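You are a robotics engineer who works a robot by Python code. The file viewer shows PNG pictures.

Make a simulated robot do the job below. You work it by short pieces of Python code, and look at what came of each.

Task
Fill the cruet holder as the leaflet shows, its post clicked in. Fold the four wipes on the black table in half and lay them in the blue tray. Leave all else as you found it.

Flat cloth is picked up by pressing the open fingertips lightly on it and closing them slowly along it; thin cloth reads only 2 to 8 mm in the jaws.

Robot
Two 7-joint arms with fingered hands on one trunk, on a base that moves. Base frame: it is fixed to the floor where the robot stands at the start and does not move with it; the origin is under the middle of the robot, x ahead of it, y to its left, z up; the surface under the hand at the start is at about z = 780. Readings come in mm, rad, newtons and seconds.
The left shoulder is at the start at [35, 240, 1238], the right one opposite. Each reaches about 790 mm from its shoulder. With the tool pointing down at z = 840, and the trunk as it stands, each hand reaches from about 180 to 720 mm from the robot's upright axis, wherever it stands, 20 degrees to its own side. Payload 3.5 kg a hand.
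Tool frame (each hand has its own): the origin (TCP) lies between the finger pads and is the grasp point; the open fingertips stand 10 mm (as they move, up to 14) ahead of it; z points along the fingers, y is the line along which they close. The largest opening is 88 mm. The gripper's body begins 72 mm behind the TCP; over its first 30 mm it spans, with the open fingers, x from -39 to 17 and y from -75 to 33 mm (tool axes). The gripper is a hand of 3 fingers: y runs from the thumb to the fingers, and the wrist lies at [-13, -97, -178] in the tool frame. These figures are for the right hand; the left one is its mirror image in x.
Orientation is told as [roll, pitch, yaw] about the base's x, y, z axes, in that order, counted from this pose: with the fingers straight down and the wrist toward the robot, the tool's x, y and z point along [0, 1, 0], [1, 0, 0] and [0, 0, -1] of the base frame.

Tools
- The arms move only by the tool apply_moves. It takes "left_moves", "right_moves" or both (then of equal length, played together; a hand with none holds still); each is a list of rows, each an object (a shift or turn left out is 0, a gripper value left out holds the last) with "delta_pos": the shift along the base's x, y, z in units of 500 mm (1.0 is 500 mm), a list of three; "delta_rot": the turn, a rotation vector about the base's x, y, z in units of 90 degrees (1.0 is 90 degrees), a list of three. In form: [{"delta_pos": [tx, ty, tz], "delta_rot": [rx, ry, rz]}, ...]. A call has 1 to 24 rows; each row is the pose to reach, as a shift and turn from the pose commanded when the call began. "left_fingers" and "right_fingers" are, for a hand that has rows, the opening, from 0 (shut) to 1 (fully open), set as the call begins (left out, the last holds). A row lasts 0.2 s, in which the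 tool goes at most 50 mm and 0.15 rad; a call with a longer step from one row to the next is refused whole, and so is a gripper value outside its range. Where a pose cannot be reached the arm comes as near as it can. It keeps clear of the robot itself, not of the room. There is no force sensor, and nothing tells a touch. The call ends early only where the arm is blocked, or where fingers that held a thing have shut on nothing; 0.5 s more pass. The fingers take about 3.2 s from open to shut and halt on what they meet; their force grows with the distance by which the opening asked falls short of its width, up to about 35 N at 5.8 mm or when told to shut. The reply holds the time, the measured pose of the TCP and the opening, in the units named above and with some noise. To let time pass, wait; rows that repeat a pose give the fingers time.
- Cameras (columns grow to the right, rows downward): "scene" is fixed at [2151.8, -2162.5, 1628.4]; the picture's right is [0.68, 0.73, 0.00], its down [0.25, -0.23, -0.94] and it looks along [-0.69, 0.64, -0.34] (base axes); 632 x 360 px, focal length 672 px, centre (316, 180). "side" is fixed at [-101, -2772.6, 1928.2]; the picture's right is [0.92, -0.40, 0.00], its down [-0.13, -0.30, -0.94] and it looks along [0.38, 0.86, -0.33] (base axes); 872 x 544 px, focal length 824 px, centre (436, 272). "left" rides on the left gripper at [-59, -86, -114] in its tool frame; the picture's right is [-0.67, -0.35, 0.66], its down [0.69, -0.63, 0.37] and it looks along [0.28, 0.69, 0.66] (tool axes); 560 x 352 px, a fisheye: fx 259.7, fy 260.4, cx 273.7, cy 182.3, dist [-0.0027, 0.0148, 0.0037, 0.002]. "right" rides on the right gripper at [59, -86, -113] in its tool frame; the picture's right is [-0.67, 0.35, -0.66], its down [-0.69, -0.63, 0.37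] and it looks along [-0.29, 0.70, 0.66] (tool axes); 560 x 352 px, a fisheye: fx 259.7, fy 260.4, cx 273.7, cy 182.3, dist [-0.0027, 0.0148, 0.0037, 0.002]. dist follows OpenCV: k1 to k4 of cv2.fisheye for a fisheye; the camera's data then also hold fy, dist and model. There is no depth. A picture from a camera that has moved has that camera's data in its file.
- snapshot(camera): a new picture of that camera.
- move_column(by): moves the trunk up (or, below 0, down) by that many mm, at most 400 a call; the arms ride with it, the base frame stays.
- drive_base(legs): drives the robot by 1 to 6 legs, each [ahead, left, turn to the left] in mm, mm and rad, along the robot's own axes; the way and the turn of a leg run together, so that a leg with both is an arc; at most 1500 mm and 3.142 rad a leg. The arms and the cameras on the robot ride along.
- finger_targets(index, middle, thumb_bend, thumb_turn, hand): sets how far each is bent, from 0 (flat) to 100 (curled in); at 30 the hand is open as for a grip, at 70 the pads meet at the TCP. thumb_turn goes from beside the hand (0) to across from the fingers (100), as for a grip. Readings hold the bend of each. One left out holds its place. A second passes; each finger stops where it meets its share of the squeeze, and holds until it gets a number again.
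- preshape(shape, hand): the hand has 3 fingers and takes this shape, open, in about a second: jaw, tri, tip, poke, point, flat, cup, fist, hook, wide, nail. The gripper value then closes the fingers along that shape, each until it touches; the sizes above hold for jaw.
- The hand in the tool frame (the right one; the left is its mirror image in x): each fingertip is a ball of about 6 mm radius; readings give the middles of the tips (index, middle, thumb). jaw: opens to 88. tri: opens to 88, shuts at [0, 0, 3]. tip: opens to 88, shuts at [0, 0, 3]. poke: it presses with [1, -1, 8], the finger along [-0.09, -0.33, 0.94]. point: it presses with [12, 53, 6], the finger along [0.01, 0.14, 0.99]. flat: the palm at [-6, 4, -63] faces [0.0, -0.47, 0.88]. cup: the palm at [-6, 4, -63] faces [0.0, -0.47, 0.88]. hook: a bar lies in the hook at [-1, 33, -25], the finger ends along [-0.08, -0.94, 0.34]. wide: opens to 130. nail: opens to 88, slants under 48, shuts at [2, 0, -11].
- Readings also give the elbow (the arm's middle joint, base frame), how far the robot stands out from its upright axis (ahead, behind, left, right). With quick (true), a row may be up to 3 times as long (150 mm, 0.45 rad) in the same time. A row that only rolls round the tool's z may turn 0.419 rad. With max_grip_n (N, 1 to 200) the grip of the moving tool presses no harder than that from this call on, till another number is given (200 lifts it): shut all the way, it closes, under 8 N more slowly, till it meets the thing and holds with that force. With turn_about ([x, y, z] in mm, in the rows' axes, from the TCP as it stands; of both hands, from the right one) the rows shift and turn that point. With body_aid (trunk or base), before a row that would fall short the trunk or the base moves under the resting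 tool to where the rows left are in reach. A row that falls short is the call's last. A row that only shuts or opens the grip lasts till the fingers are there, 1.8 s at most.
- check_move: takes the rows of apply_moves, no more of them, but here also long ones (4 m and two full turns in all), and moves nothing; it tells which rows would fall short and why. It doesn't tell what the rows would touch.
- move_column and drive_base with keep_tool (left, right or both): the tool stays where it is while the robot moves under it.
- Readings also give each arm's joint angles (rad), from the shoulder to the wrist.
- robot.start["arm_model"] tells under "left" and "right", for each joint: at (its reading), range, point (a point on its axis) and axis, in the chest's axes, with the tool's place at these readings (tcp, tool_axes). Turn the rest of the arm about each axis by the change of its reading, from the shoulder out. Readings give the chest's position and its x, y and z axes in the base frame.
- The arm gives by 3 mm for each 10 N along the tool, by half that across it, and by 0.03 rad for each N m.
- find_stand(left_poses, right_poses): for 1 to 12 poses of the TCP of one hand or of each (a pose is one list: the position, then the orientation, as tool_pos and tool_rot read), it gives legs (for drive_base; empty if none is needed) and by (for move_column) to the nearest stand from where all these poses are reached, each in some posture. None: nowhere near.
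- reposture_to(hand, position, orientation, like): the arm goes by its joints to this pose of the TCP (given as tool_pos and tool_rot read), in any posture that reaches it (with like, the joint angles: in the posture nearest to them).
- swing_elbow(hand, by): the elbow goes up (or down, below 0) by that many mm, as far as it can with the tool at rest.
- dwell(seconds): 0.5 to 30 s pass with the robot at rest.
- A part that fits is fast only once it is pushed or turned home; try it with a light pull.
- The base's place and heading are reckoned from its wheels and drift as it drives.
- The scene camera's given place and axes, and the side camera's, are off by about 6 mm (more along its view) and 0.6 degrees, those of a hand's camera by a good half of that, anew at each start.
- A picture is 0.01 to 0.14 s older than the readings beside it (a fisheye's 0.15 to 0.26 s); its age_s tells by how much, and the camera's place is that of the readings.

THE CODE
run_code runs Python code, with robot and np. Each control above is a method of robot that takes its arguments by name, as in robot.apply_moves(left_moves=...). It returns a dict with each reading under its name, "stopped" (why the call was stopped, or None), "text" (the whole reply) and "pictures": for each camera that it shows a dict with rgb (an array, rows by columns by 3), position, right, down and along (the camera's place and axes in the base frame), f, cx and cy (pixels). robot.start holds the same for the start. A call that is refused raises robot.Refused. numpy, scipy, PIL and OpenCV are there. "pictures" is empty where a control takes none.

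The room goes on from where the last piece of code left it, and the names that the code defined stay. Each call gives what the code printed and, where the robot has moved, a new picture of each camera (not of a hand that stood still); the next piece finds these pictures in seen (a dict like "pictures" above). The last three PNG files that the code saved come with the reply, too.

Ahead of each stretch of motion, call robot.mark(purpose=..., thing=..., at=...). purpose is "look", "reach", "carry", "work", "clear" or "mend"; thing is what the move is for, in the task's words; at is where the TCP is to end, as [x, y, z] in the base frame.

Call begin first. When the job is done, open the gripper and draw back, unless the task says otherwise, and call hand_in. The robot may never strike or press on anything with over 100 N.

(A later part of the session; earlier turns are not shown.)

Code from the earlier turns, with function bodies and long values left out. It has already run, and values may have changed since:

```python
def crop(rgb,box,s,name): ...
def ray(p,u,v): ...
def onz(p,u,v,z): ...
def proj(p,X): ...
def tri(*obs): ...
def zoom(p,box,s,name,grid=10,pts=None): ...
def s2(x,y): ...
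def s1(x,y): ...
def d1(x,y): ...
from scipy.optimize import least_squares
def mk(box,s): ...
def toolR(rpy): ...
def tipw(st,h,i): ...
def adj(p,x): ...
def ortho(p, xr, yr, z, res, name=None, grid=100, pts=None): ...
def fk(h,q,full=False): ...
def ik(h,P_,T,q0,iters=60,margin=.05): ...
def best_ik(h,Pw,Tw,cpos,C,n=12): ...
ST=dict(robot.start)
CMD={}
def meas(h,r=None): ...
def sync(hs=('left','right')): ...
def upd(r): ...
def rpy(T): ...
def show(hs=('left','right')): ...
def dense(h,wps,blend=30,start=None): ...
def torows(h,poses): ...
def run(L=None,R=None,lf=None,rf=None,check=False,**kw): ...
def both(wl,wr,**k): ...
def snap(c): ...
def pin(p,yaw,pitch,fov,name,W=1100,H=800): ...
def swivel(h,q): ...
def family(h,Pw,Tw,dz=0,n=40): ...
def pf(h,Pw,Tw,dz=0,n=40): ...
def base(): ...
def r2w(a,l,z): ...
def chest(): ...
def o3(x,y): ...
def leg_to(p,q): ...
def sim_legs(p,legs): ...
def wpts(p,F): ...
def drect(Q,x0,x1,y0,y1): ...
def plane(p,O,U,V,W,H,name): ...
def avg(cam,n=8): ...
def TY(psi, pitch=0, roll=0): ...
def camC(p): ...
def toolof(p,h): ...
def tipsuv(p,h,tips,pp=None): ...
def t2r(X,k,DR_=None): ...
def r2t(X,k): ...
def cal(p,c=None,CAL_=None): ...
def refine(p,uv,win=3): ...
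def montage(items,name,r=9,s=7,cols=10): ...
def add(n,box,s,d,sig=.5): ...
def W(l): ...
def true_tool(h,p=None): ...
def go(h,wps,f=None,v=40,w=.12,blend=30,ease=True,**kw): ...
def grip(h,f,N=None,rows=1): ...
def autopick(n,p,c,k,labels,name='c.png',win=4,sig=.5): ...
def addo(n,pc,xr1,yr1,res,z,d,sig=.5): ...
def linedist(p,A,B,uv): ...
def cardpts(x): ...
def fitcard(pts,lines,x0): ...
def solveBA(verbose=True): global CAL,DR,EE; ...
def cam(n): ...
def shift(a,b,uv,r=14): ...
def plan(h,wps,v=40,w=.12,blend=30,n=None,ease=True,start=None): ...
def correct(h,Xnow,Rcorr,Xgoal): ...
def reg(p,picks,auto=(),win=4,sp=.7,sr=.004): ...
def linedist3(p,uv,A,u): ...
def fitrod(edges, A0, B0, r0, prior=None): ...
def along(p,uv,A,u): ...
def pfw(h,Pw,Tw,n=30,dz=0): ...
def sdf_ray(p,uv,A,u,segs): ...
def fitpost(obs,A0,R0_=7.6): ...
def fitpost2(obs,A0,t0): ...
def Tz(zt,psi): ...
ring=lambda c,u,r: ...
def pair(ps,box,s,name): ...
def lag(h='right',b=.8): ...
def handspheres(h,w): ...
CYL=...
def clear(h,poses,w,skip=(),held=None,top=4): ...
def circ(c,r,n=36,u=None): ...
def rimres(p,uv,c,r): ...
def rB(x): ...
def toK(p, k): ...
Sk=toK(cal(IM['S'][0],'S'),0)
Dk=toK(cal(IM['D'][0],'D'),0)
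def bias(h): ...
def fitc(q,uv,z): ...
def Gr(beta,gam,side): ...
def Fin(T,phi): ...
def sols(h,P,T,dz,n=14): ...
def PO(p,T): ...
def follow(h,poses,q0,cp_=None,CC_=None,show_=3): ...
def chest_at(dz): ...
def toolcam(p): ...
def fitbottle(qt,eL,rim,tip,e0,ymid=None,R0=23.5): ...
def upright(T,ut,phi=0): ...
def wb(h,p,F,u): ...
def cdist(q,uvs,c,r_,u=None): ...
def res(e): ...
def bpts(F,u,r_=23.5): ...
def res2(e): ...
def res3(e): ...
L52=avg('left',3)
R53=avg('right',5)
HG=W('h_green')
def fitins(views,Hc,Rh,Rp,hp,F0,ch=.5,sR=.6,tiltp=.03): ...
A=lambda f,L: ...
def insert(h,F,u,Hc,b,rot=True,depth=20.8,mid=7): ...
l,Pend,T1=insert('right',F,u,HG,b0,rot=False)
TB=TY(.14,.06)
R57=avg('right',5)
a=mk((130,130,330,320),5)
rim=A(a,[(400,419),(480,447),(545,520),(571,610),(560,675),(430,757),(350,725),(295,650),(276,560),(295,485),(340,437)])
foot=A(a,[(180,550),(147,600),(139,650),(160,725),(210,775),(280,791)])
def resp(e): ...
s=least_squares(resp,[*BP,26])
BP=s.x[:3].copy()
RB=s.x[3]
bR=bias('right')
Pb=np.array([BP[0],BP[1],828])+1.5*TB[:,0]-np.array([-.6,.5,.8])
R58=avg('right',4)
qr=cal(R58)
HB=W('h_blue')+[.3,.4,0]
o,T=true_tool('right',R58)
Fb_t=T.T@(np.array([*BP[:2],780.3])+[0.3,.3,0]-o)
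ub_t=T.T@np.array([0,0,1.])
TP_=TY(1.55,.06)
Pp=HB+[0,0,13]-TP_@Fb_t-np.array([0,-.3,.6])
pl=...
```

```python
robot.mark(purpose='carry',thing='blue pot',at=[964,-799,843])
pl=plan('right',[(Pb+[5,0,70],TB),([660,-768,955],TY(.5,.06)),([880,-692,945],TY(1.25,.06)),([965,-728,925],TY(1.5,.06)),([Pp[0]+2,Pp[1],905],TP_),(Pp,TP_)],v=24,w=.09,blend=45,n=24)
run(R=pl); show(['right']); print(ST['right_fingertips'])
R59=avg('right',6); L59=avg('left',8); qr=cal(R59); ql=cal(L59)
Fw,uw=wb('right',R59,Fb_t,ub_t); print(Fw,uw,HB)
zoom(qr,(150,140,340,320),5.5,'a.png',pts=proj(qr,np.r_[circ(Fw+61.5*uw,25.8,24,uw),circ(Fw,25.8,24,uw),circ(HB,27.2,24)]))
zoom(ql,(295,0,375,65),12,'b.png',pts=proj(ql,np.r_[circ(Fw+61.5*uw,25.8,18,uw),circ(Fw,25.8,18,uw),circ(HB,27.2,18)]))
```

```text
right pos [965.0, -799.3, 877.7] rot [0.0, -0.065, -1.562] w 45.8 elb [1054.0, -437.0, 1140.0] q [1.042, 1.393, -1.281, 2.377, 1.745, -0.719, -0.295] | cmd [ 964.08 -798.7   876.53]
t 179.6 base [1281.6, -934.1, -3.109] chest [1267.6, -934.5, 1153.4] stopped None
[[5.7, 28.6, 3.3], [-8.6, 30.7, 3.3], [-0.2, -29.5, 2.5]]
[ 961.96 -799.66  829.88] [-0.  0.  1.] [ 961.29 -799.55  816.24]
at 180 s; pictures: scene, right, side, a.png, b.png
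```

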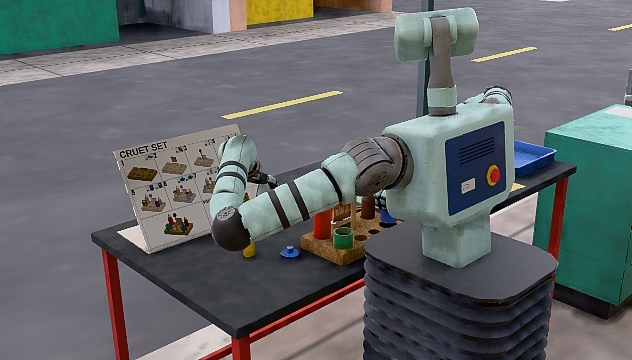

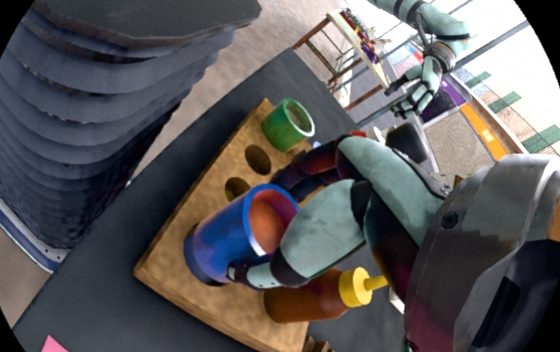

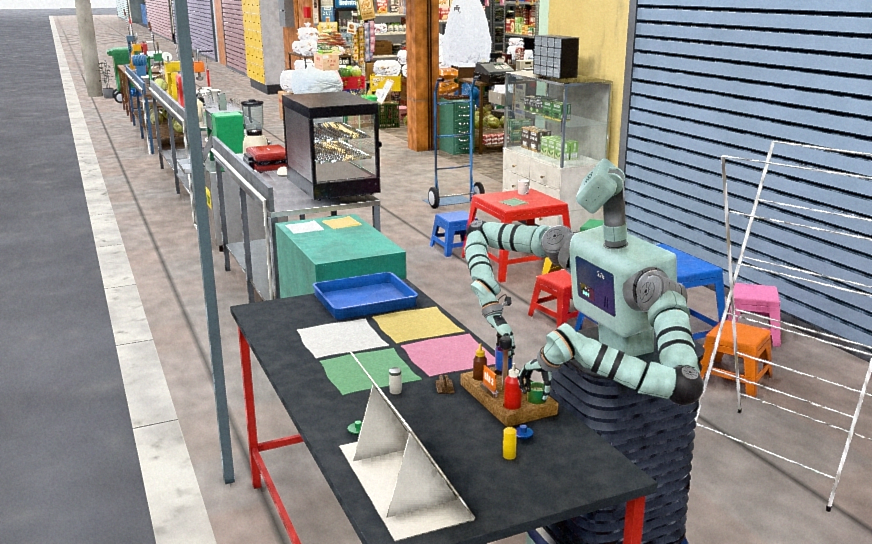

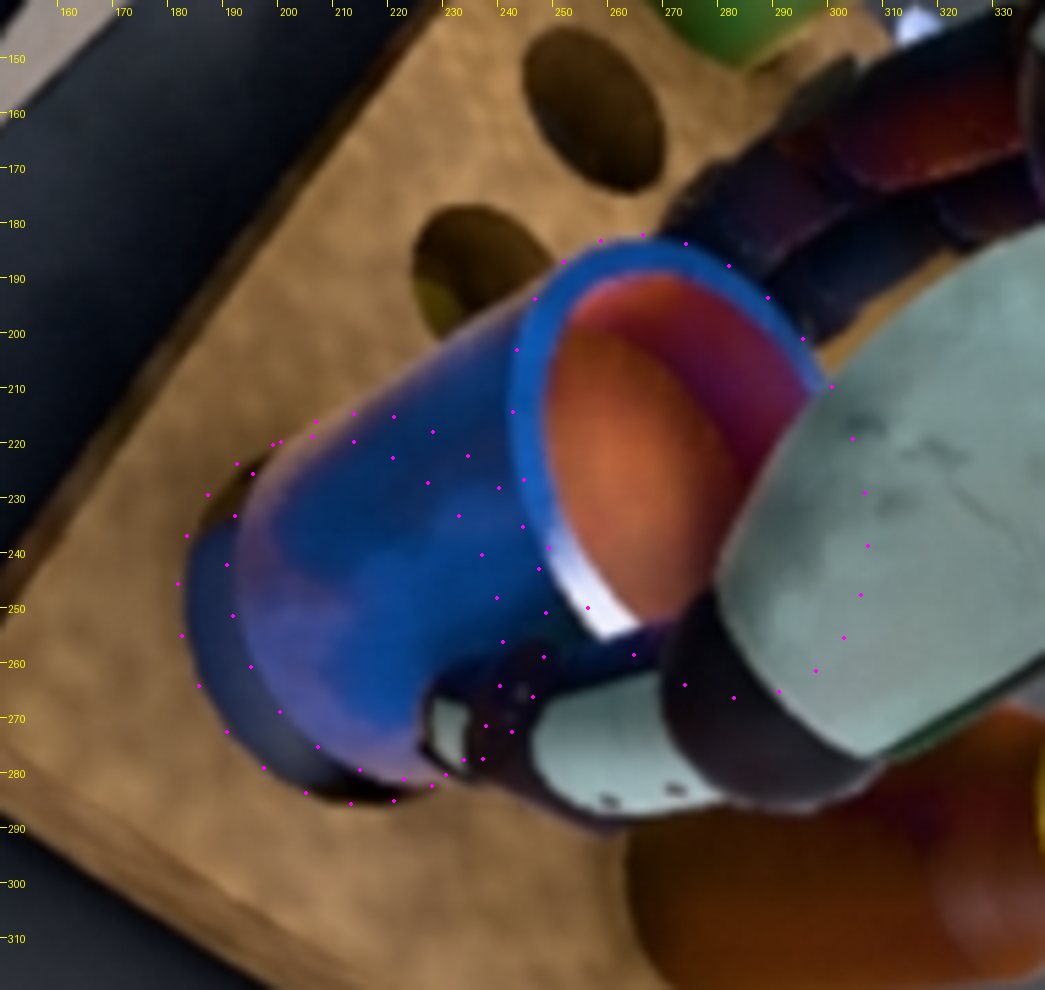

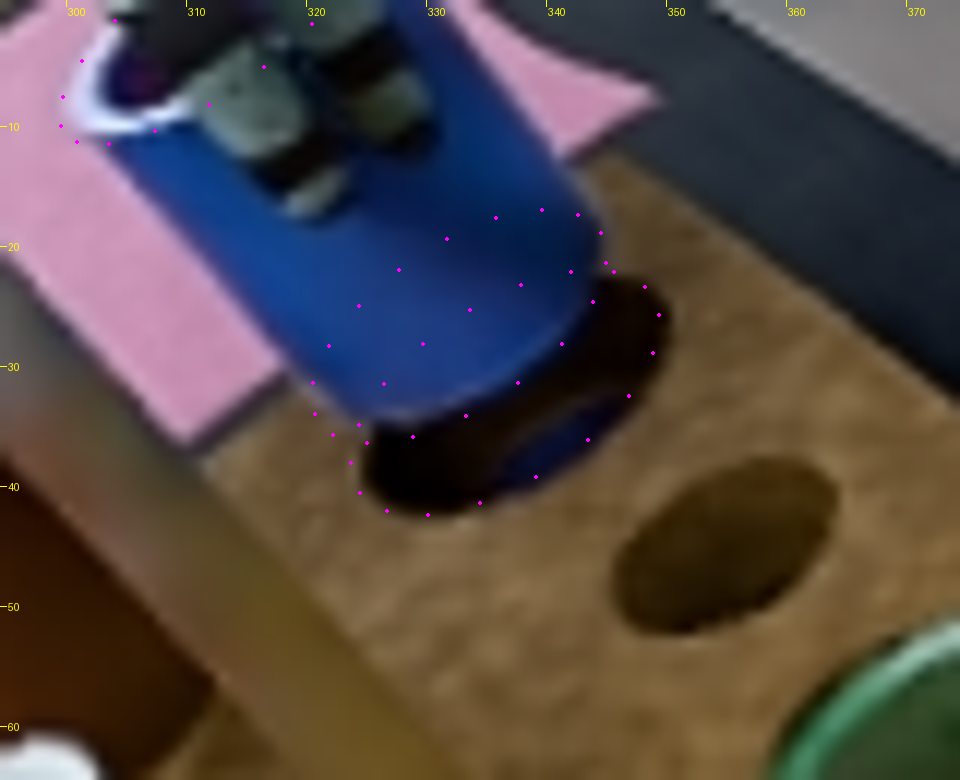

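```python
a=mk((150,140,340,320),5.5); b=mk((295,0,375,65),12)
vr=dict(q=qr,hole=A(a,[(255,457),(212,503),(187,560),(186,630),(215,710),(275,778),(350,808),(420,798)]),foot=A(a,[(262,470),(238,530),(237,600),(265,685),(320,752),(390,782)]),
  edge=A(a,[(320,420),(420,357),(520,291)]),rim=A(a,[(640,238),(575,258),(710,260),(800,345),(511,420),(535,530),(590,620)]),s=.6)
vl=dict(q=ql,hole=A(b,[(362,455),(378,502),(440,516),(520,492),(600,440),(655,375),(672,320),(645,278)]),foot=A(b,[(350,416),(420,420),(490,394),(560,340),(598,275)]),
  edge=A(b,[(110,150),(200,255),(300,370),(465,30),(550,145),(595,210)]))
F,u,e=fitins([vr,vl],HB,27.2,25.8,61.5,Fw)
if np.hypot(*(HB-F)[:2])<3 and np.hypot(*u[:2])<.03:
    b0=lag('right',0); l,Pend,T1=insert('right',F,u,HB,b0,rot=False)
    R60=avg('right',2); L60=avg('left',3)
    pair([R59,R60],(160,160,320,300),3.5,'a.png'); zoom(L60,(295,0,375,65),10,'b.png')
```

```text
foot [ 962.97 -798.11  830.96] +- [0.42 0.55 0.68] tilt [2.92 1.69] Rp,Rh,h [25.48 27.33 60.92] to go [ -1.69  -1.44 -14.71] rms 0.38 max 1.0
  cam [ 0.58 -0.01 -0.22] [ 0.41 -1.46  0.88]
  cam [-0.25 -0.01  0.21] [1.57 0.9  1.95]
lag -0.1 w 45.8
at 181 s; pictures: scene, right, side, a.png, b.png
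```

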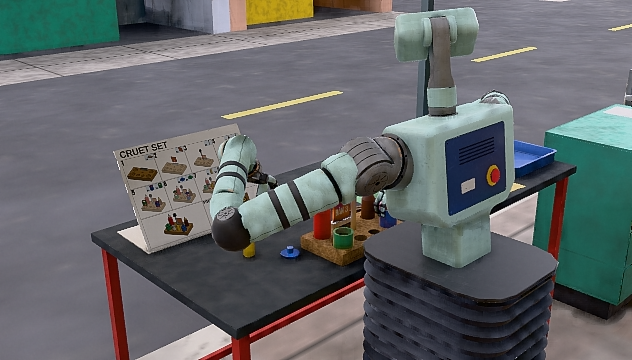

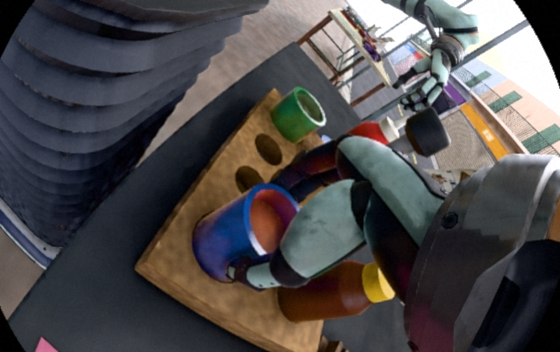

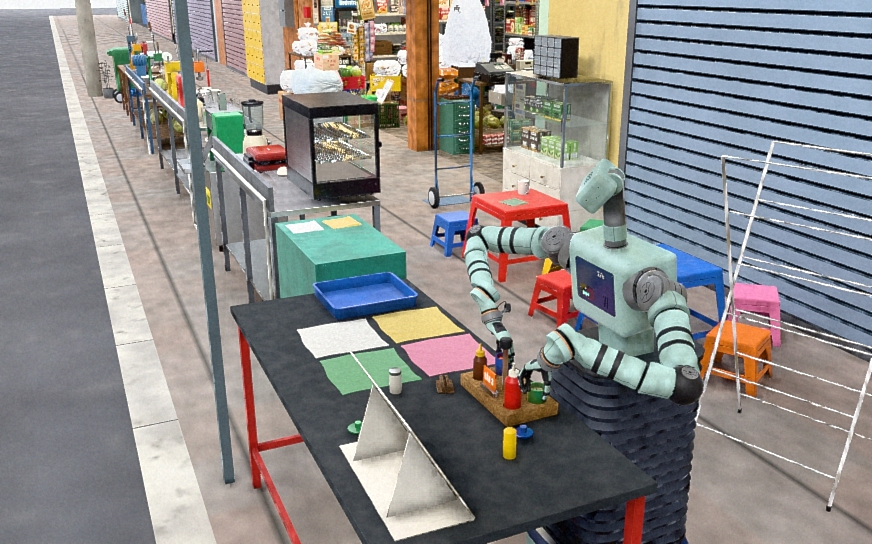

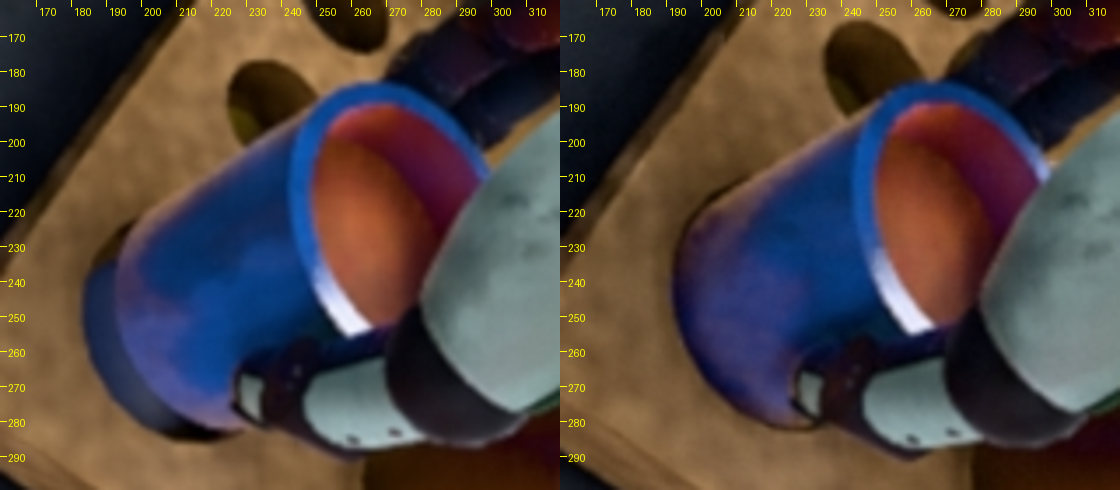

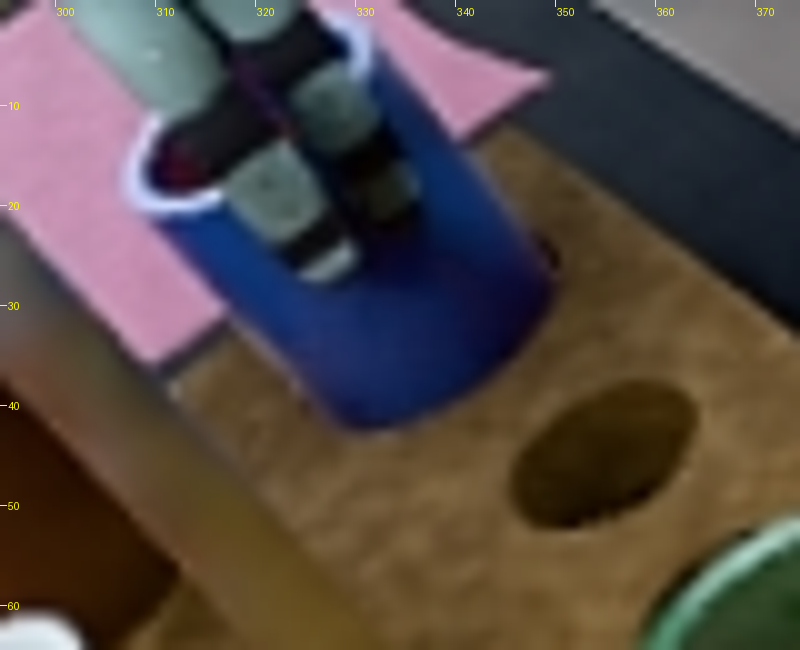

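```python
go('right',[(Pend,T1)],v=5); print('lag',lag('right',b0))
robot.mark(purpose='clear',thing='blue pot',at=[962,-790,910])
grip('right',.76); show(['right'])
CYL['bpot']=(HB[:2].copy(),26,795,857)
zoom(L52,(460,220,560,352),7,'a.png'); zoom(L59,(330,168,396,234),13,'b.png'); zoom(R58,(160,70,240,150),11,'c.png')
```

```text
lag 0.1
right pos [963.5, -801.2, 842.0] rot [0.0, -0.065, -1.562] w 66.5 elb [1050.0, -442.0, 1116.0] q [0.972, 1.326, -1.311, 2.309, 1.648, -0.684, -0.321] | cmd [ 962.4  -800.14  841.02]
t 183.4 base [1281.6, -934.1, -3.109] chest [1267.6, -934.6, 1153.4] stopped None
at 183 s; pictures: scene, right, side, a.png, b.png, c.png
```

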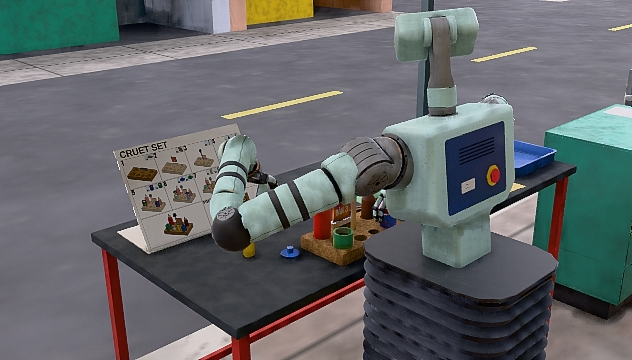

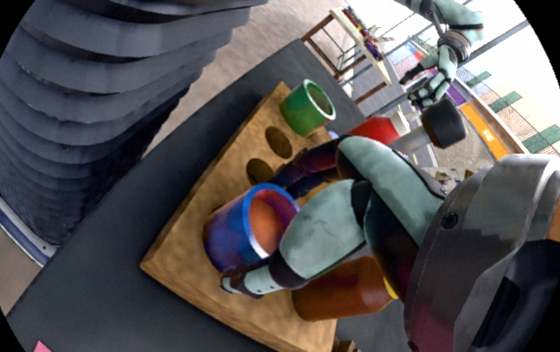

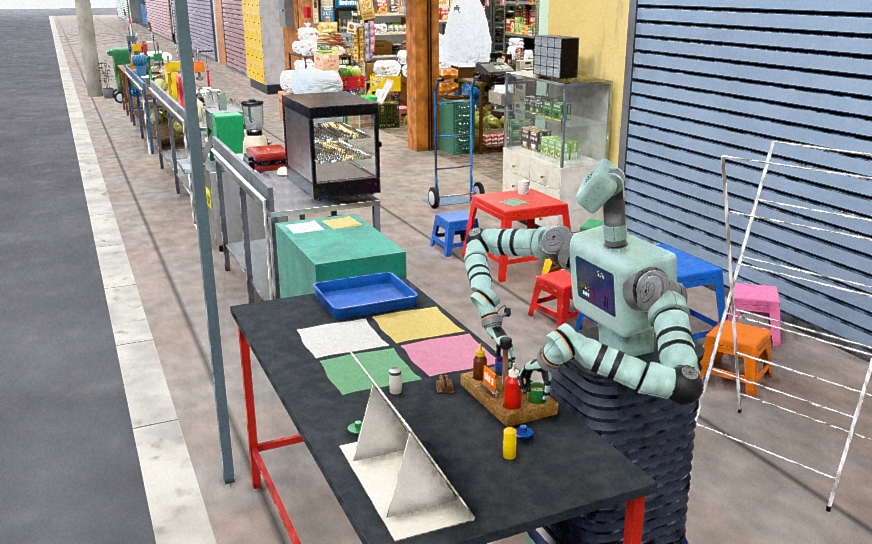

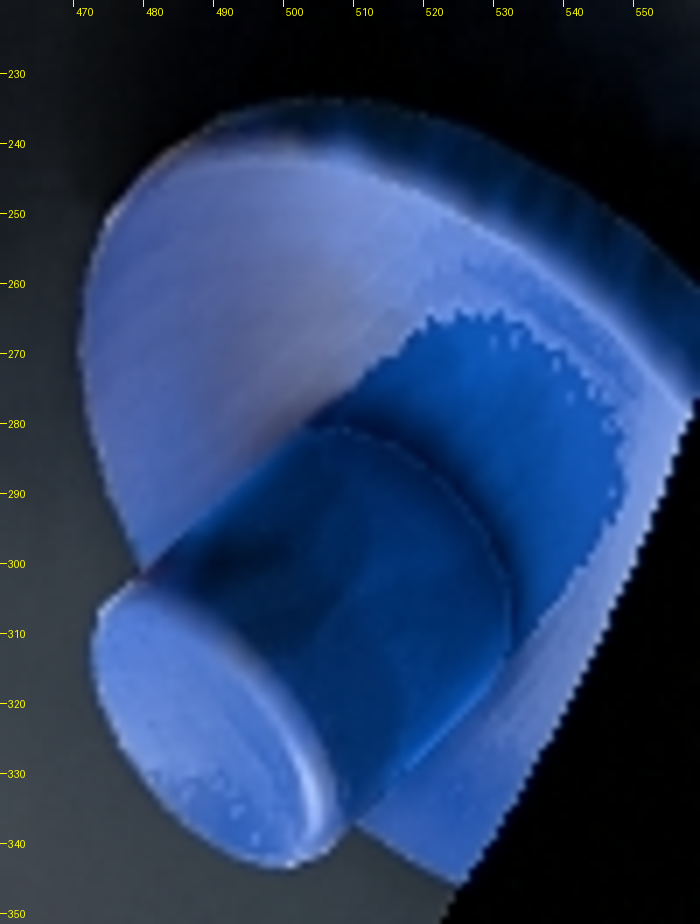

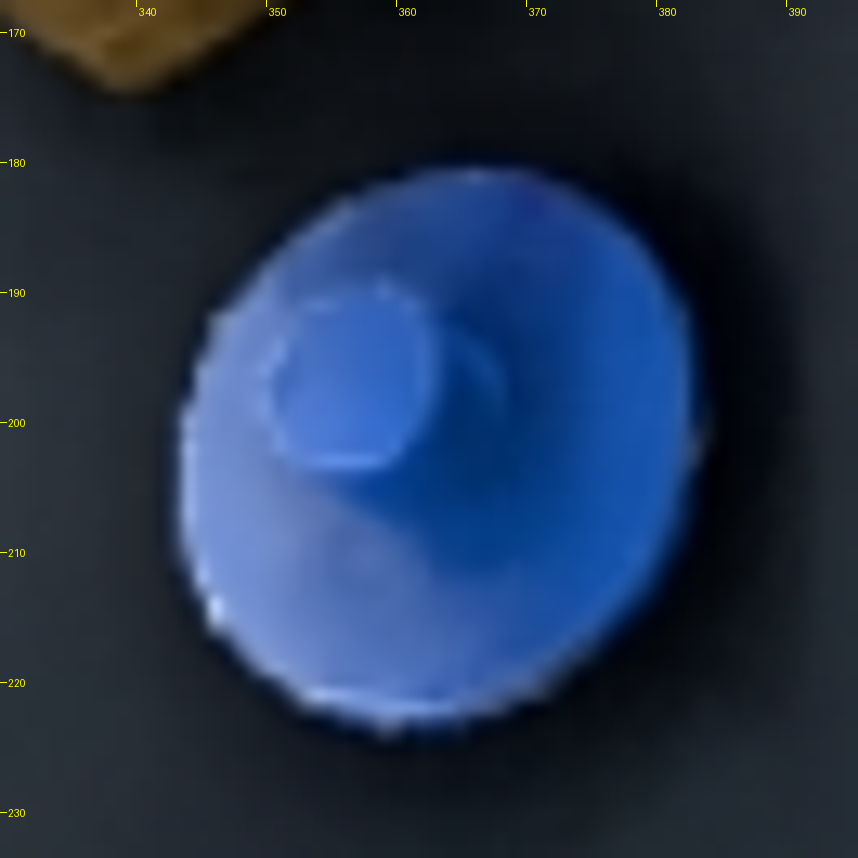

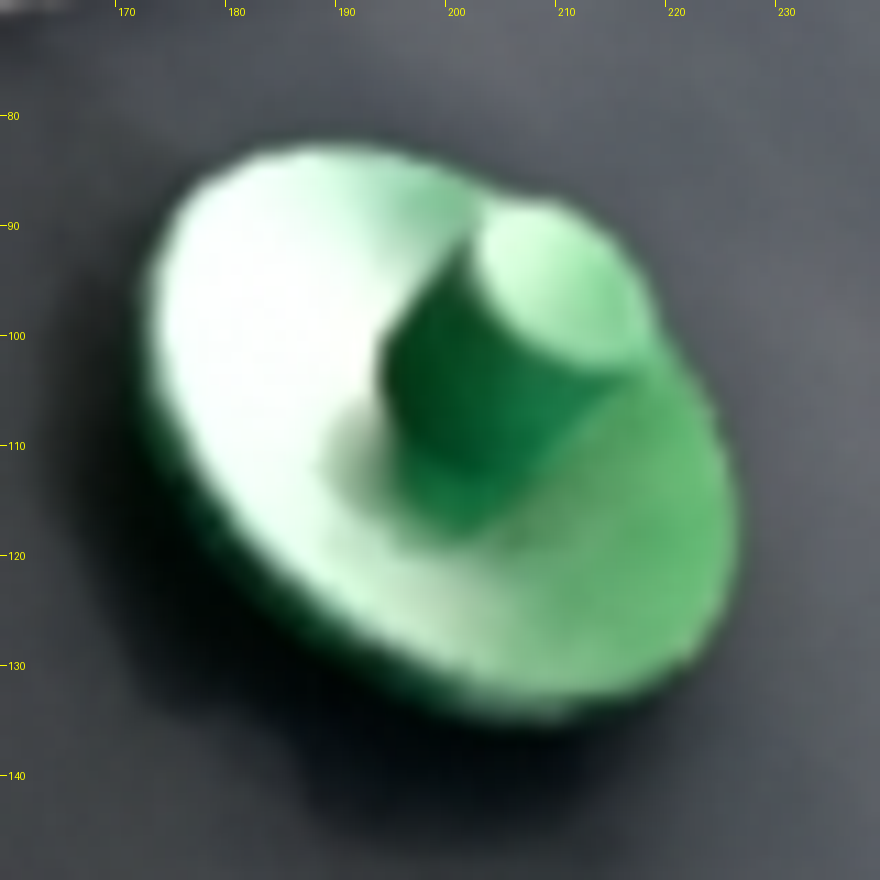

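```python
a=mk((460,220,560,352),7); b=mk((330,168,396,234),13); c=mk((160,70,240,150),11); d=mk((135,110,205,180),12); f=mk((130,160,320,330),5.5)
q52=cal(L52); q59=cal(L59)
def fitlid(views,e0):
    def res(e):
        x,y,zp,R_,zk,rk,zb=e[:7]; o=[]
        for i,v in enumerate(views):
            xx=e[7+6*i:13+6*i]; q=adj(v['q'],xx)
            o.append(cdist(q,v['plate'],[x,y,zp],R_)/.5)
            if v.get('top'): o.append(cdist(q,v['top'],[x,y,zk],rk)/.5)
            if v.get('base'): o.append(cdist(q,v['base'],[x,y,zb],rk)/.5)
            o.append(xx[:3]/v.get('sp',.8)); o.append(xx[3:]/.004)
        return np.concatenate(o)
    s=least_squares(res,np.r_[e0,np.zeros(6*len(views))],x_scale=[1]*7+[1,1,1,.003,.003,.003]*len(views),loss='soft_l1')
    print('x,y,zplate,R,zknob,rknob,zbase',s.x[:7],'+-',np.sqrt(np.diag(np.linalg.inv(s.jac.T@s.jac)))[:7],np.abs(s.fun).max().round(1)); return s.x[:7]
BL=fitlid([dict(q=q52,sp=1.5,plate=A(a,[(125,590-60),(85,400),(82,300),(120,195),(220,142),(330,145),(480,205),(620,315)]),top=A(a,[(95,620),(110,720),(190,825),(285,867),(345,820),(300,700),(210,615),(135,583)]),base=A(a,[(335,425),(420,455),(490,535),(512,620)])),
  dict(q=q59,plate=A(b,[(480,165),(620,225),(695,370),(660,565),(530,695),(400,728),(260,680),(180,520),(215,320),(330,215)]),top=A(b,[(385,283),(438,350),(405,445),(340,472),(272,430),(275,340),(320,298)]))],[866,-1088,789,26,808,8,793])
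GL=fitlid([dict(q=cal(R58),plate=A(c,[(330,143),(220,170),(150,270),(155,400),(235,530),(350,635),(500,705),(620,695),(715,620),(740,510),(705,385),(440,165)]),top=A(c,[(530,198),(610,235),(655,320),(620,368),(530,335),(474,255)]),base=A(c,[(378,370),(405,440),(470,475)])),
  dict(q=cal(R57),plate=A(d,[(335,132),(190,185),(114,320),(125,440),(220,570),(350,668),(480,688),(620,635),(684,490),(635,320),(490,180)]),top=A(d,[(390,290),(430,360),(505,390),(570,340),(545,260),(440,225)]),base=A(d,[(328,375),(365,455),(430,478)])),
  dict(q=cal(R53),plate=A(f,[(670,12),(615,45),(600,110),(628,180),(680,226),(735,237),(780,210),(792,165),(745,50)]))],[470,-900,789,28,808,8,793])
```

```text
x,y,zplate,R,zknob,rknob,zbase [  870.78 -1094.03   788.      26.34   804.       9.27   789.1 ] +- [1.86 1.45 2.2  0.38 1.97 0.19 2.19] 2.6
x,y,zplate,R,zknob,rknob,zbase [ 473.73 -899.78  793.23   27.92  809.55    8.37  794.57] +- [3.82 1.2  3.83 0.58 3.48 0.25 3.82] 1.8
at 183 s; pictures: none, as the robot has not moved
```

```python
p0=CMD['right'][0]
go('right',[(p0+[0,0,45],None)],v=25,ease=False)
TL=TY(-1.1)
wr=[(p0+[0,25,85],None),([900,-660,945],TY(1.45)),([845,-640,950],TY(1.35))]
wl=[([868,-1110,895],TL),([868,-1090,850],TL)]
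b_=both(wl,wr,v=28,w=.12,blend=25)
clear('left',b_['L']+[(np.array([868,-1090,803.]),TL)],37,skip=('blid',)); clear('right',b_['R'],67)
robot.mark(purpose='reach',thing='blue lid',at=[868,-1090,803])
run(**b_,lf=.42,rf=.45); show()
L61=avg('left',5); ql=cal(L61)
zoom(ql,(290,190,400,300),9,'a.png',pts=proj(ql,np.r_[circ([868,-1090,790],26,24),circ([868,-1090,807],8.5,16)]))
```

```text
left clearance [('red', (38, 11, 5)), ('redcap', (49, 10, 5)), ('yellow', (64, 11, 32)), ('gpot', (93, 11, 7))]
right clearance [('bpot', (35, 0, 0)), ('browncap', (37, 3, 10)), ('knob', (43, 0, 14)), ('brown', (53, 0, 9))]
left pos [868.4, -1090.3, 850.1] rot [-0.007, 0.003, 2.066] w 36.8 elb [1101.0, -1385.0, 974.0] q [0.538, 0.867, -0.532, 2.087, 1.517, -1.408, 0.206] | cmd [  868. -1090.   850.]
right pos [845.6, -640.6, 950.5] rot [0.002, -0.003, -1.759] w 39.6 elb [1103.0, -417.0, 1199.0] q [1.068, 1.641, -1.098, 1.913, 2.522, -1.084, -0.78] | cmd [ 845. -640.  950.]
t 187.6 base [1281.6, -934.1, -3.109] chest [1268.1, -933.8, 1154.8] stopped None
at 188 s; pictures: scene, right, left, side, a.png
```

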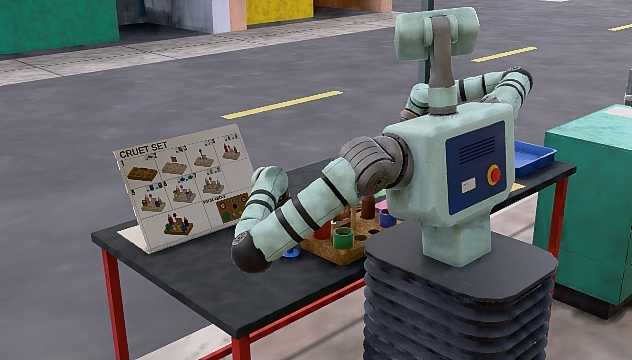

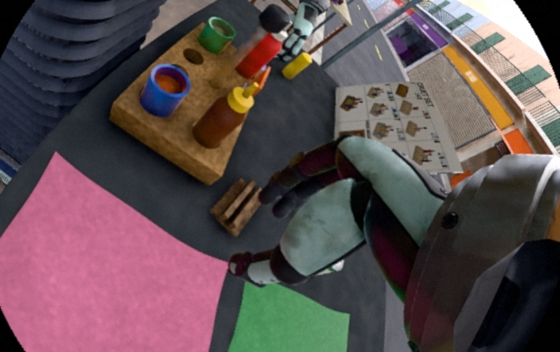

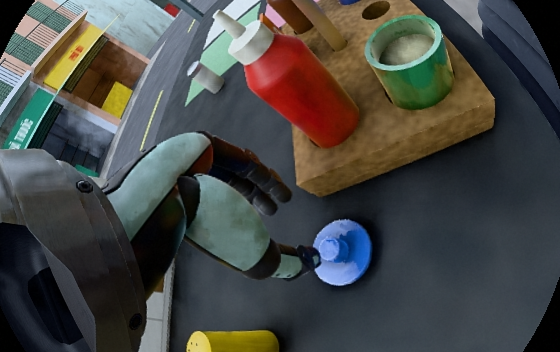

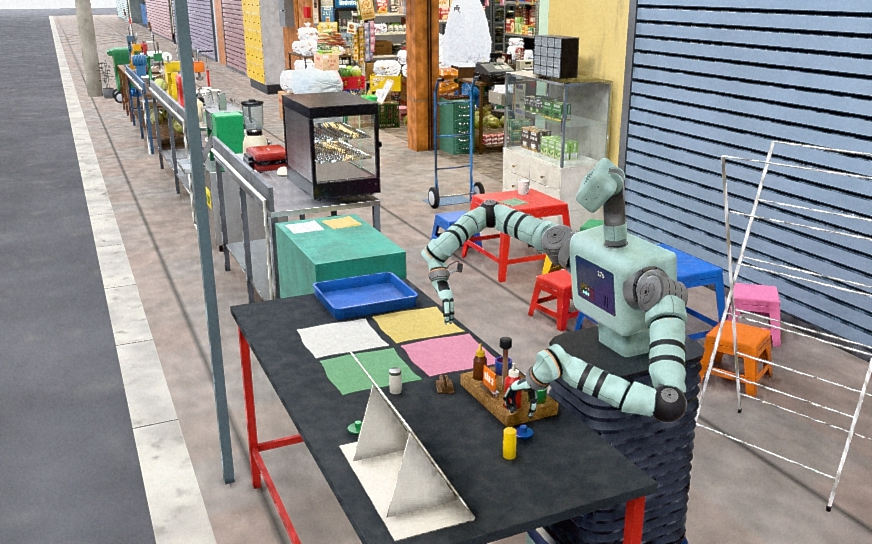

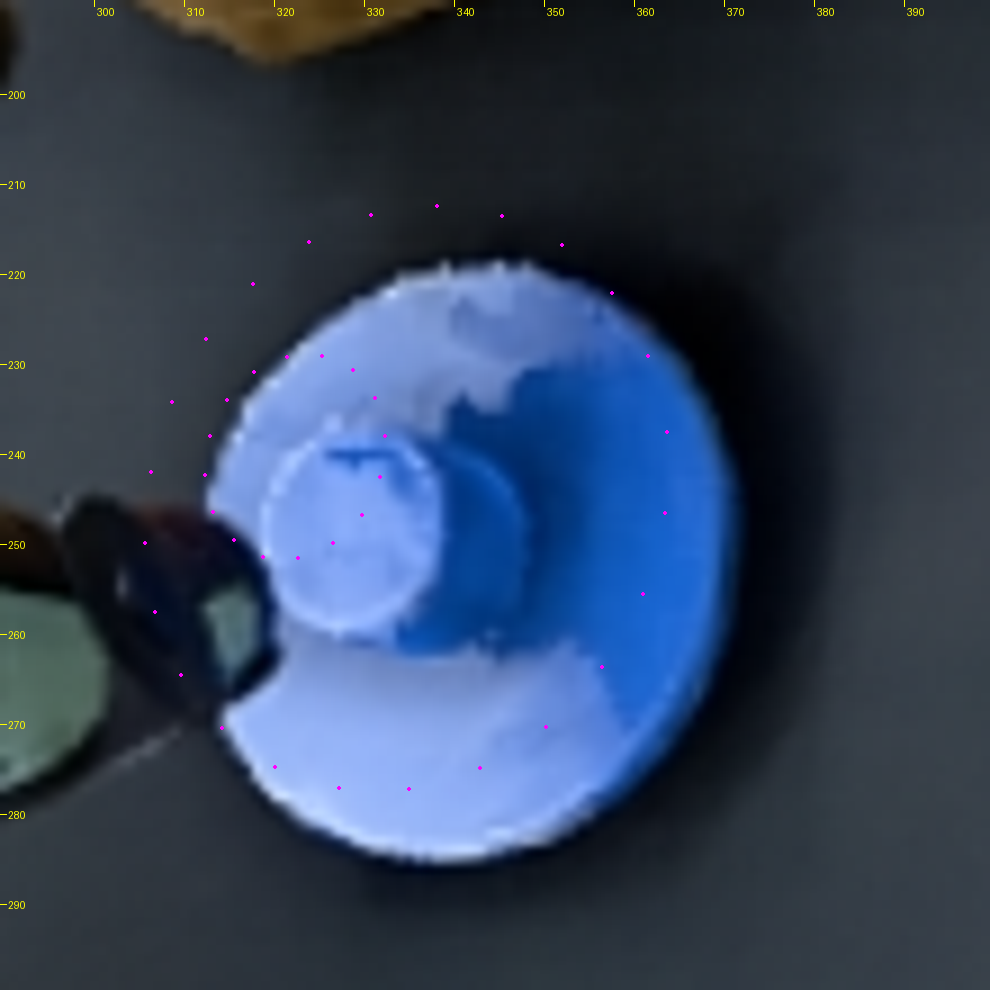

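```python
g=mk((290,190,400,300),9)
v61=dict(q=ql,sp=.4,plate=A(g,[(480,262),(610,300),(705,400),(733,530),(700,690),(590,808),(450,864),(310,830),(228,735),(212,480),(270,375),(370,295)]),top=A(g,[(350,425),(420,450),(445,520),(410,605),(340,638),(275,600),(262,520),(290,450)]),base=A(g,[(470,452),(520,510),(522,590)]))
v59=dict(q=q59,sp=.4,plate=A(b,[(480,165),(620,225),(695,370),(660,565),(530,695),(400,728),(260,680),(180,520),(215,320),(330,215)]),top=A(b,[(385,283),(438,350),(405,445),(340,472),(272,430),(275,340),(320,298)]))
BL=fitlid([v61,v59],[870,-1094,789,26,806,8.5,792])
for z in(786,788,790): print(z,fitc(ql,v61['plate'],z),fitc(q59,v59['plate'],z))
for z in(802,804,806,808): print(z,fitc(ql,v61['top'],z),fitc(q59,v59['top'],z))
S61=avg('scene',8); D61=avg('side',8); qs=dict(Sk); qs['rgb']=S61['rgb']; qd=dict(Dk); qd['rgb']=D61['rgb']
P=np.r_[circ([BL[0],BL[1],BL[2]],BL[3],16),circ([BL[0],BL[1],BL[4]],BL[5],8)]
zoom(qs,(270,232,315,268),20,'a.png',pts=proj(qs,np.r_[P,[W('holder_nearx_-y')]])); zoom(qd,(498,412,545,447),20,'b.png',pts=proj(qd,np.r_[P,[W('holder_nearx_-y')]]))
print(proj(ql,W('holder_nearx_-y')),proj(ql,W('holder_farx_-y')))
zoom(ql,(270,0,510,210),4,'c.png',pts=proj(ql,np.r_[[W('holder_nearx_-y'),W('holder_farx_-y')],circ(HG+[0,0,41],27.8,24),circ(W('h_yel'),17,16)]))
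```

```text
x,y,zplate,R,zknob,rknob,zbase [  873.28 -1096.97   790.98    25.96   808.2      8.56   793.07] +- [1.61 1.35 3.6  0.48 3.29 0.2  3.7 ] 1.6
786 (array([  871.01, -1095.77,    26.62]), 0.19) (array([  871.67, -1093.43,    26.64]), 0.37)
788 (array([  872.  , -1096.26,    26.33]), 0.19) (array([  872.22, -1094.45,    26.45]), 0.37)
790 (array([  872.98, -1096.74,    26.04]), 0.19) (array([  872.77, -1095.46,    26.25]), 0.36)
802 (array([  870.06, -1095.61,     8.87]), 0.22) (array([  871.4 , -1092.35,     8.7 ]), 0.16)
804 (array([  871.15, -1096.15,     8.77]), 0.21) (array([  871.99, -1093.44,     8.63]), 0.15)
806 (array([  872.24, -1096.68,     8.66]), 0.21) (array([  872.57, -1094.53,     8.56]), 0.15)
808 (array([  873.33, -1097.22,     8.55]), 0.21) (array([  873.16, -1095.62,     8.49]), 0.15)
[293.49 181.31] [491.31  95.34]
at 188 s; pictures: a.png, b.png, c.png
```

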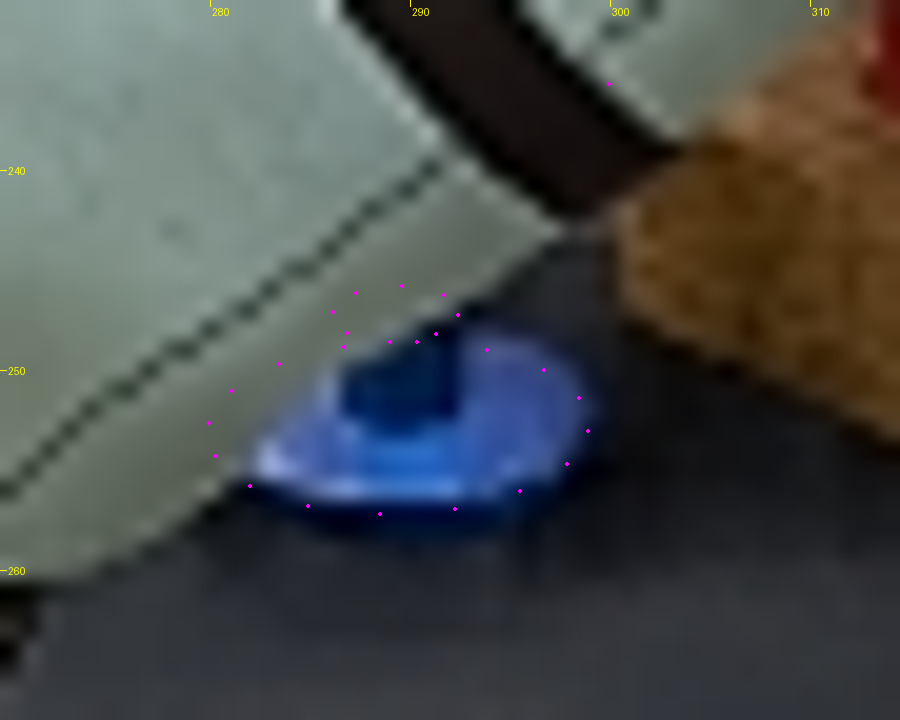

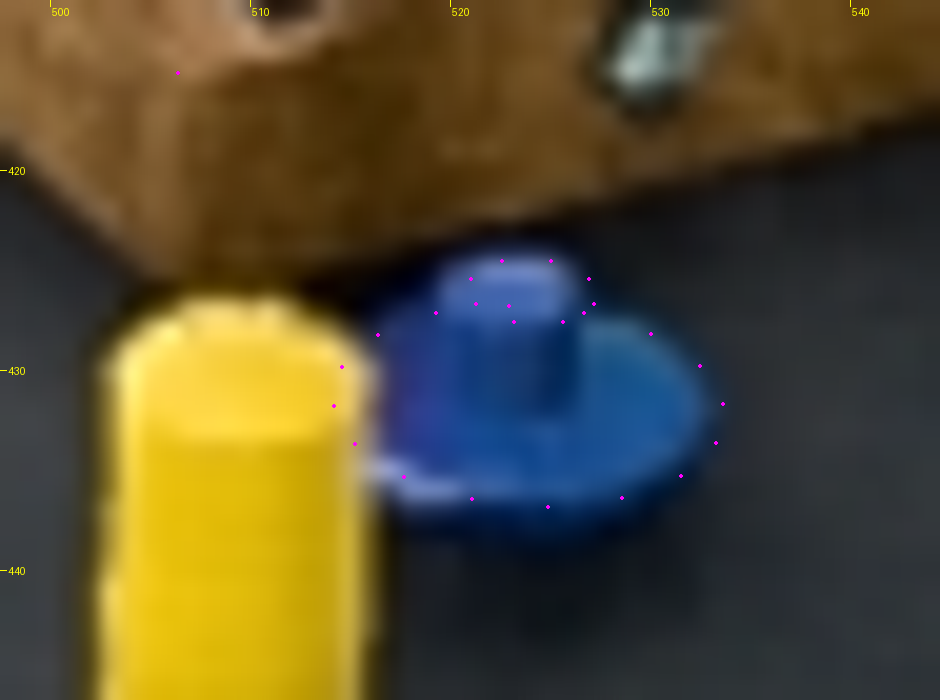

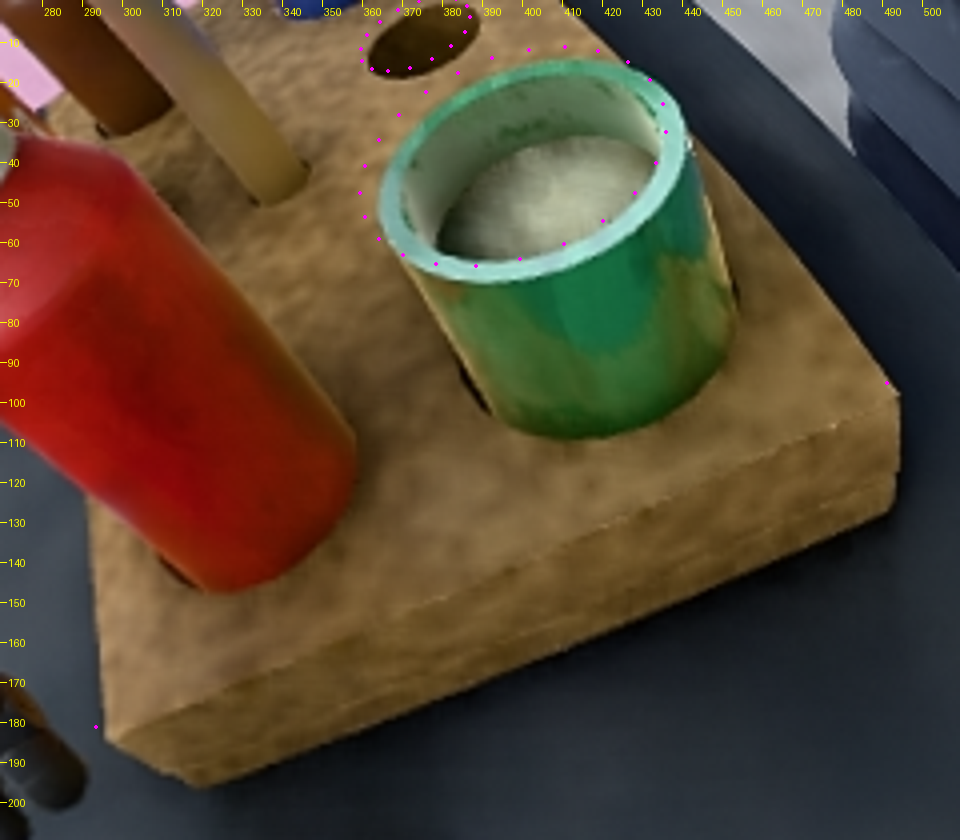

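```python
Pl=np.array([871.8,-1094.6,804.5])-1.3*TL[:,0]-np.array([.5,-1.6,0])
go('left',[(Pl+[0,0,20],TL),(Pl,TL)],v=18,blend=8); print(lag('left',0))
grip('left',0,N=5); show(['left']); print(ST['left_fingertips'],ST['left_bend'])
L62=avg('left',4); ql=cal(L62)
LID=np.array([871.8,-1094.6,791])
zoom(ql,(240,160,360,280),8,'a.png',pts=proj(ql,np.r_[circ(LID,26,24),circ(LID+[0,0,17],8.5,16)]))
```

```text
0.2
left pos [872.9, -1092.2, 804.8] rot [-0.005, -0.004, 2.075] w 8.5 elb [1122.0, -1377.0, 953.0] q [0.449, 0.817, -0.555, 2.025, 1.41, -1.314, 0.093] | cmd [  872.44 -1092.37   804.5 ]
t 190.8 base [1281.6, -934.1, -3.109] chest [1268.2, -933.8, 1154.8] stopped None
[[-5.0, 6.8, 4.9], [8.9, 10.0, 2.4], [0.0, -13.9, 3.6]] [68.0, 66.0, 64.0, 100.0]
at 191 s; pictures: scene, left, side, a.png
```

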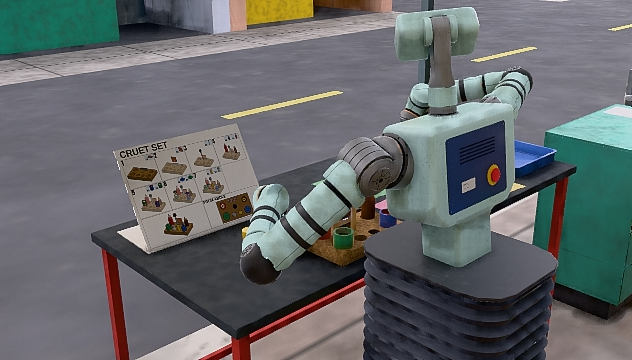

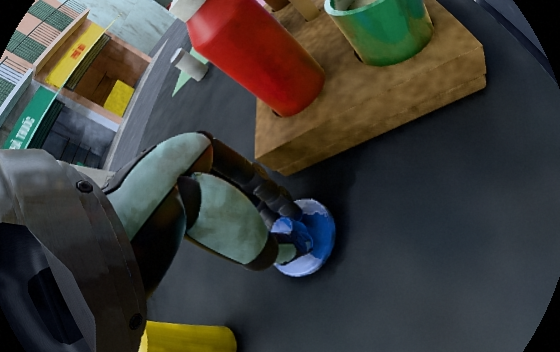

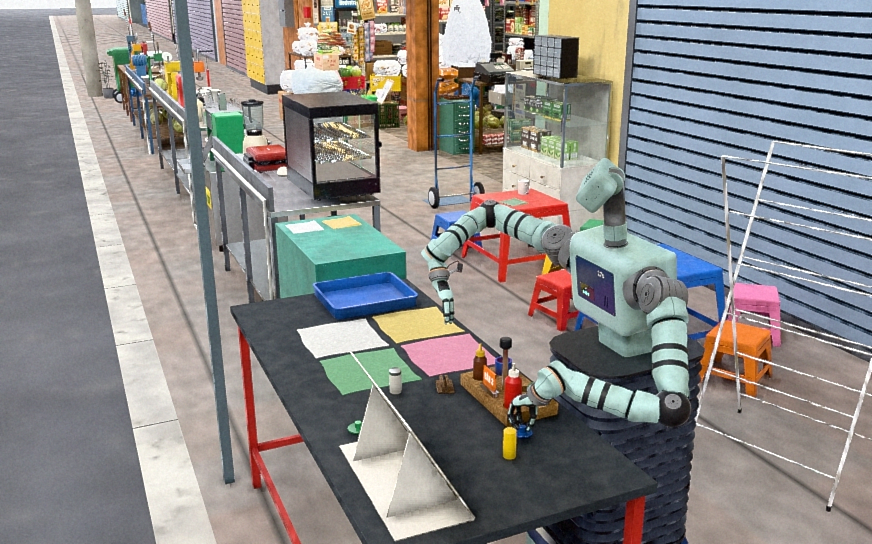

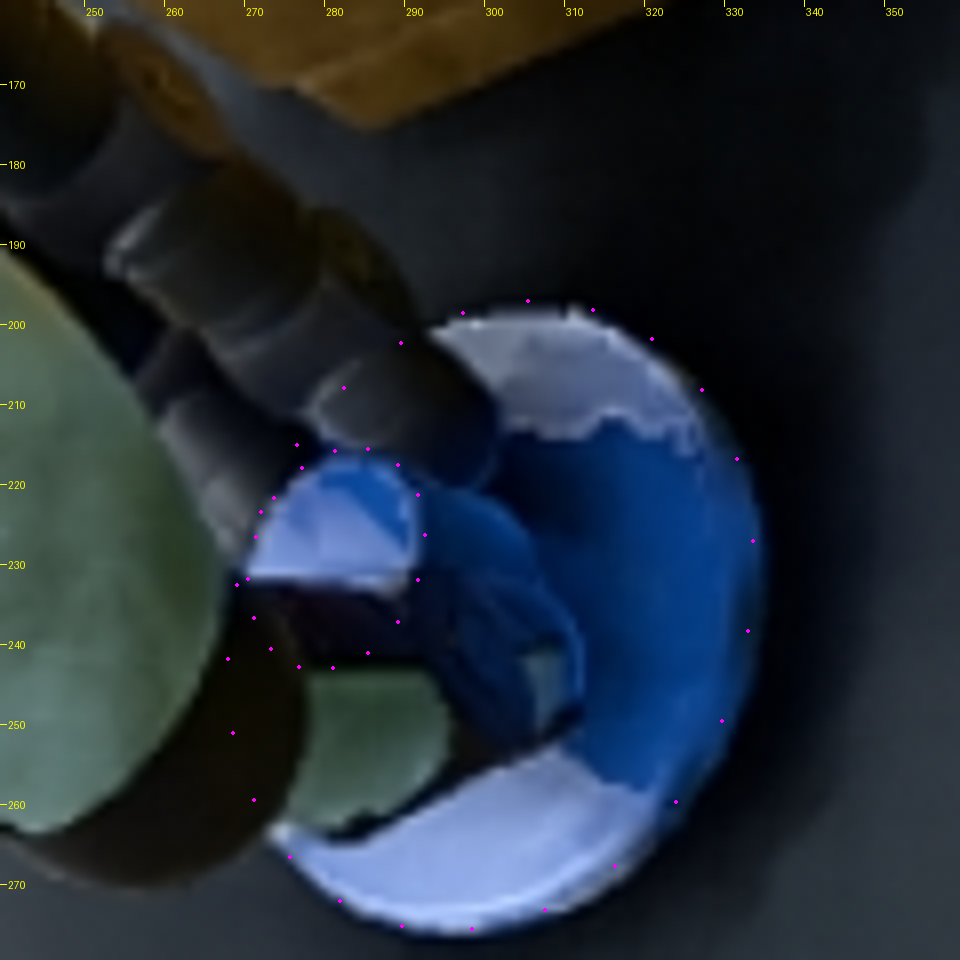

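```python
def armclear(h,poses,q0,cp_=None,CC_=None):
    cp_,CC_=chest() if cp_ is None else (cp_,CC_); q=np.array(q0); out={}
    for k,(p,T) in enumerate(poses):
        q,ep,er=ik(h,CC_.T@(p-cp_),CC_.T@T,q); pts=cp_+fk(h,q,True)[2]@CC_.T
        X=np.r_[np.linspace(pts[1],pts[3],8),np.linspace(pts[3],pts[5],8)]; r_=np.r_[[60]*8,np.linspace(55,48,8)]
        for n,(c,r,z0,z1) in CYL.items():
            a_=np.linalg.norm(X[:,:2]-c,axis=1)-r;b_=np.maximum(z0-X[:,2],X[:,2]-z1)
            d=np.minimum(np.maximum(a_,b_),0)+np.hypot(np.maximum(a_,0),np.maximum(b_,0))-r_
            if d.min()<out.get(n,(1e9,))[0]: out[n]=(round(float(d.min())),k,int(d.argmin()))
        d=np.hypot(np.maximum(X[:,0]-1052,0),np.maximum(X[:,2]-779,0))-r_
        if d.min()<out.get('table',(1e9,))[0]: out['table']=(round(float(d.min())),k,int(d.argmin()))
    print(h,'arm',sorted(out.items(),key=lambda kv:kv[1][0])[:4],'elbow',pts[3].round(),q)
del CYL['blid']
o,T=true_tool('left',L62); Lb_t=T.T@(LID+[.3,-.3,0]-o); ul_t=T.T@np.array([0,0,1.]); print(Lb_t,ul_t)
TL2=TY(-1.0); PB=np.array([*HB[:2],856.3]); Pp=PB+[0,0,20]-TL2@Lb_t-np.array([.5,-1.6,0])
pl=plan('left',[(Pl+[3,-3,70],TL),([975,-1060,925],TL),([1000,-900,925],TL2),([Pp[0]+8,Pp[1]-8,915],TL2),(Pp,TL2)],v=30,w=.1,blend=35)
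print(len(pl),Pp); clear('left',pl,9,held=(26,36),top=6); armclear('left',pl,ST['left_joint angles']); run(L=pl,check=True)
```

```text
[ 2.64 -2.48 13.66] [-0.01  0.   -1.  ]
18 [ 961.56 -794.42  889.96]
left clearance [('bpot', (1, 17, 40)), ('knob', (28, 11, 14)), ('brown', (34, 17, 40)), ('gpot', (35, 7, 40)), ('browncap', (37, 17, 14)), ('red', (38, 3, 4))]
left arm [('table', (60, 7, 7)), ('knob', (62, 17, 14)), ('gpot', (66, 17, 10)), ('post', (88, 17, 13))] elbow [ 1101. -1088.   892.] [ 0.58 -0.19 -0.84  1.95  0.87 -2.09  0.86]
left hand would fall short: row 7, 8, 9, 10 (row 7: joint 4 at its end (1 is at the shoulder); short by 18.0 mm and 0.0 rad; another posture of the arm reaches the last pose; with body_aid the robot looks for a place from which the rows are in reach)
left fingertips at the last pose, as now bent (base frame): [[962.0, -786.0, 886.0], [948.0, -790.0, 887.0], [969.0, -806.0, 887.0]]
at 191 s; pictures: scene, side
```

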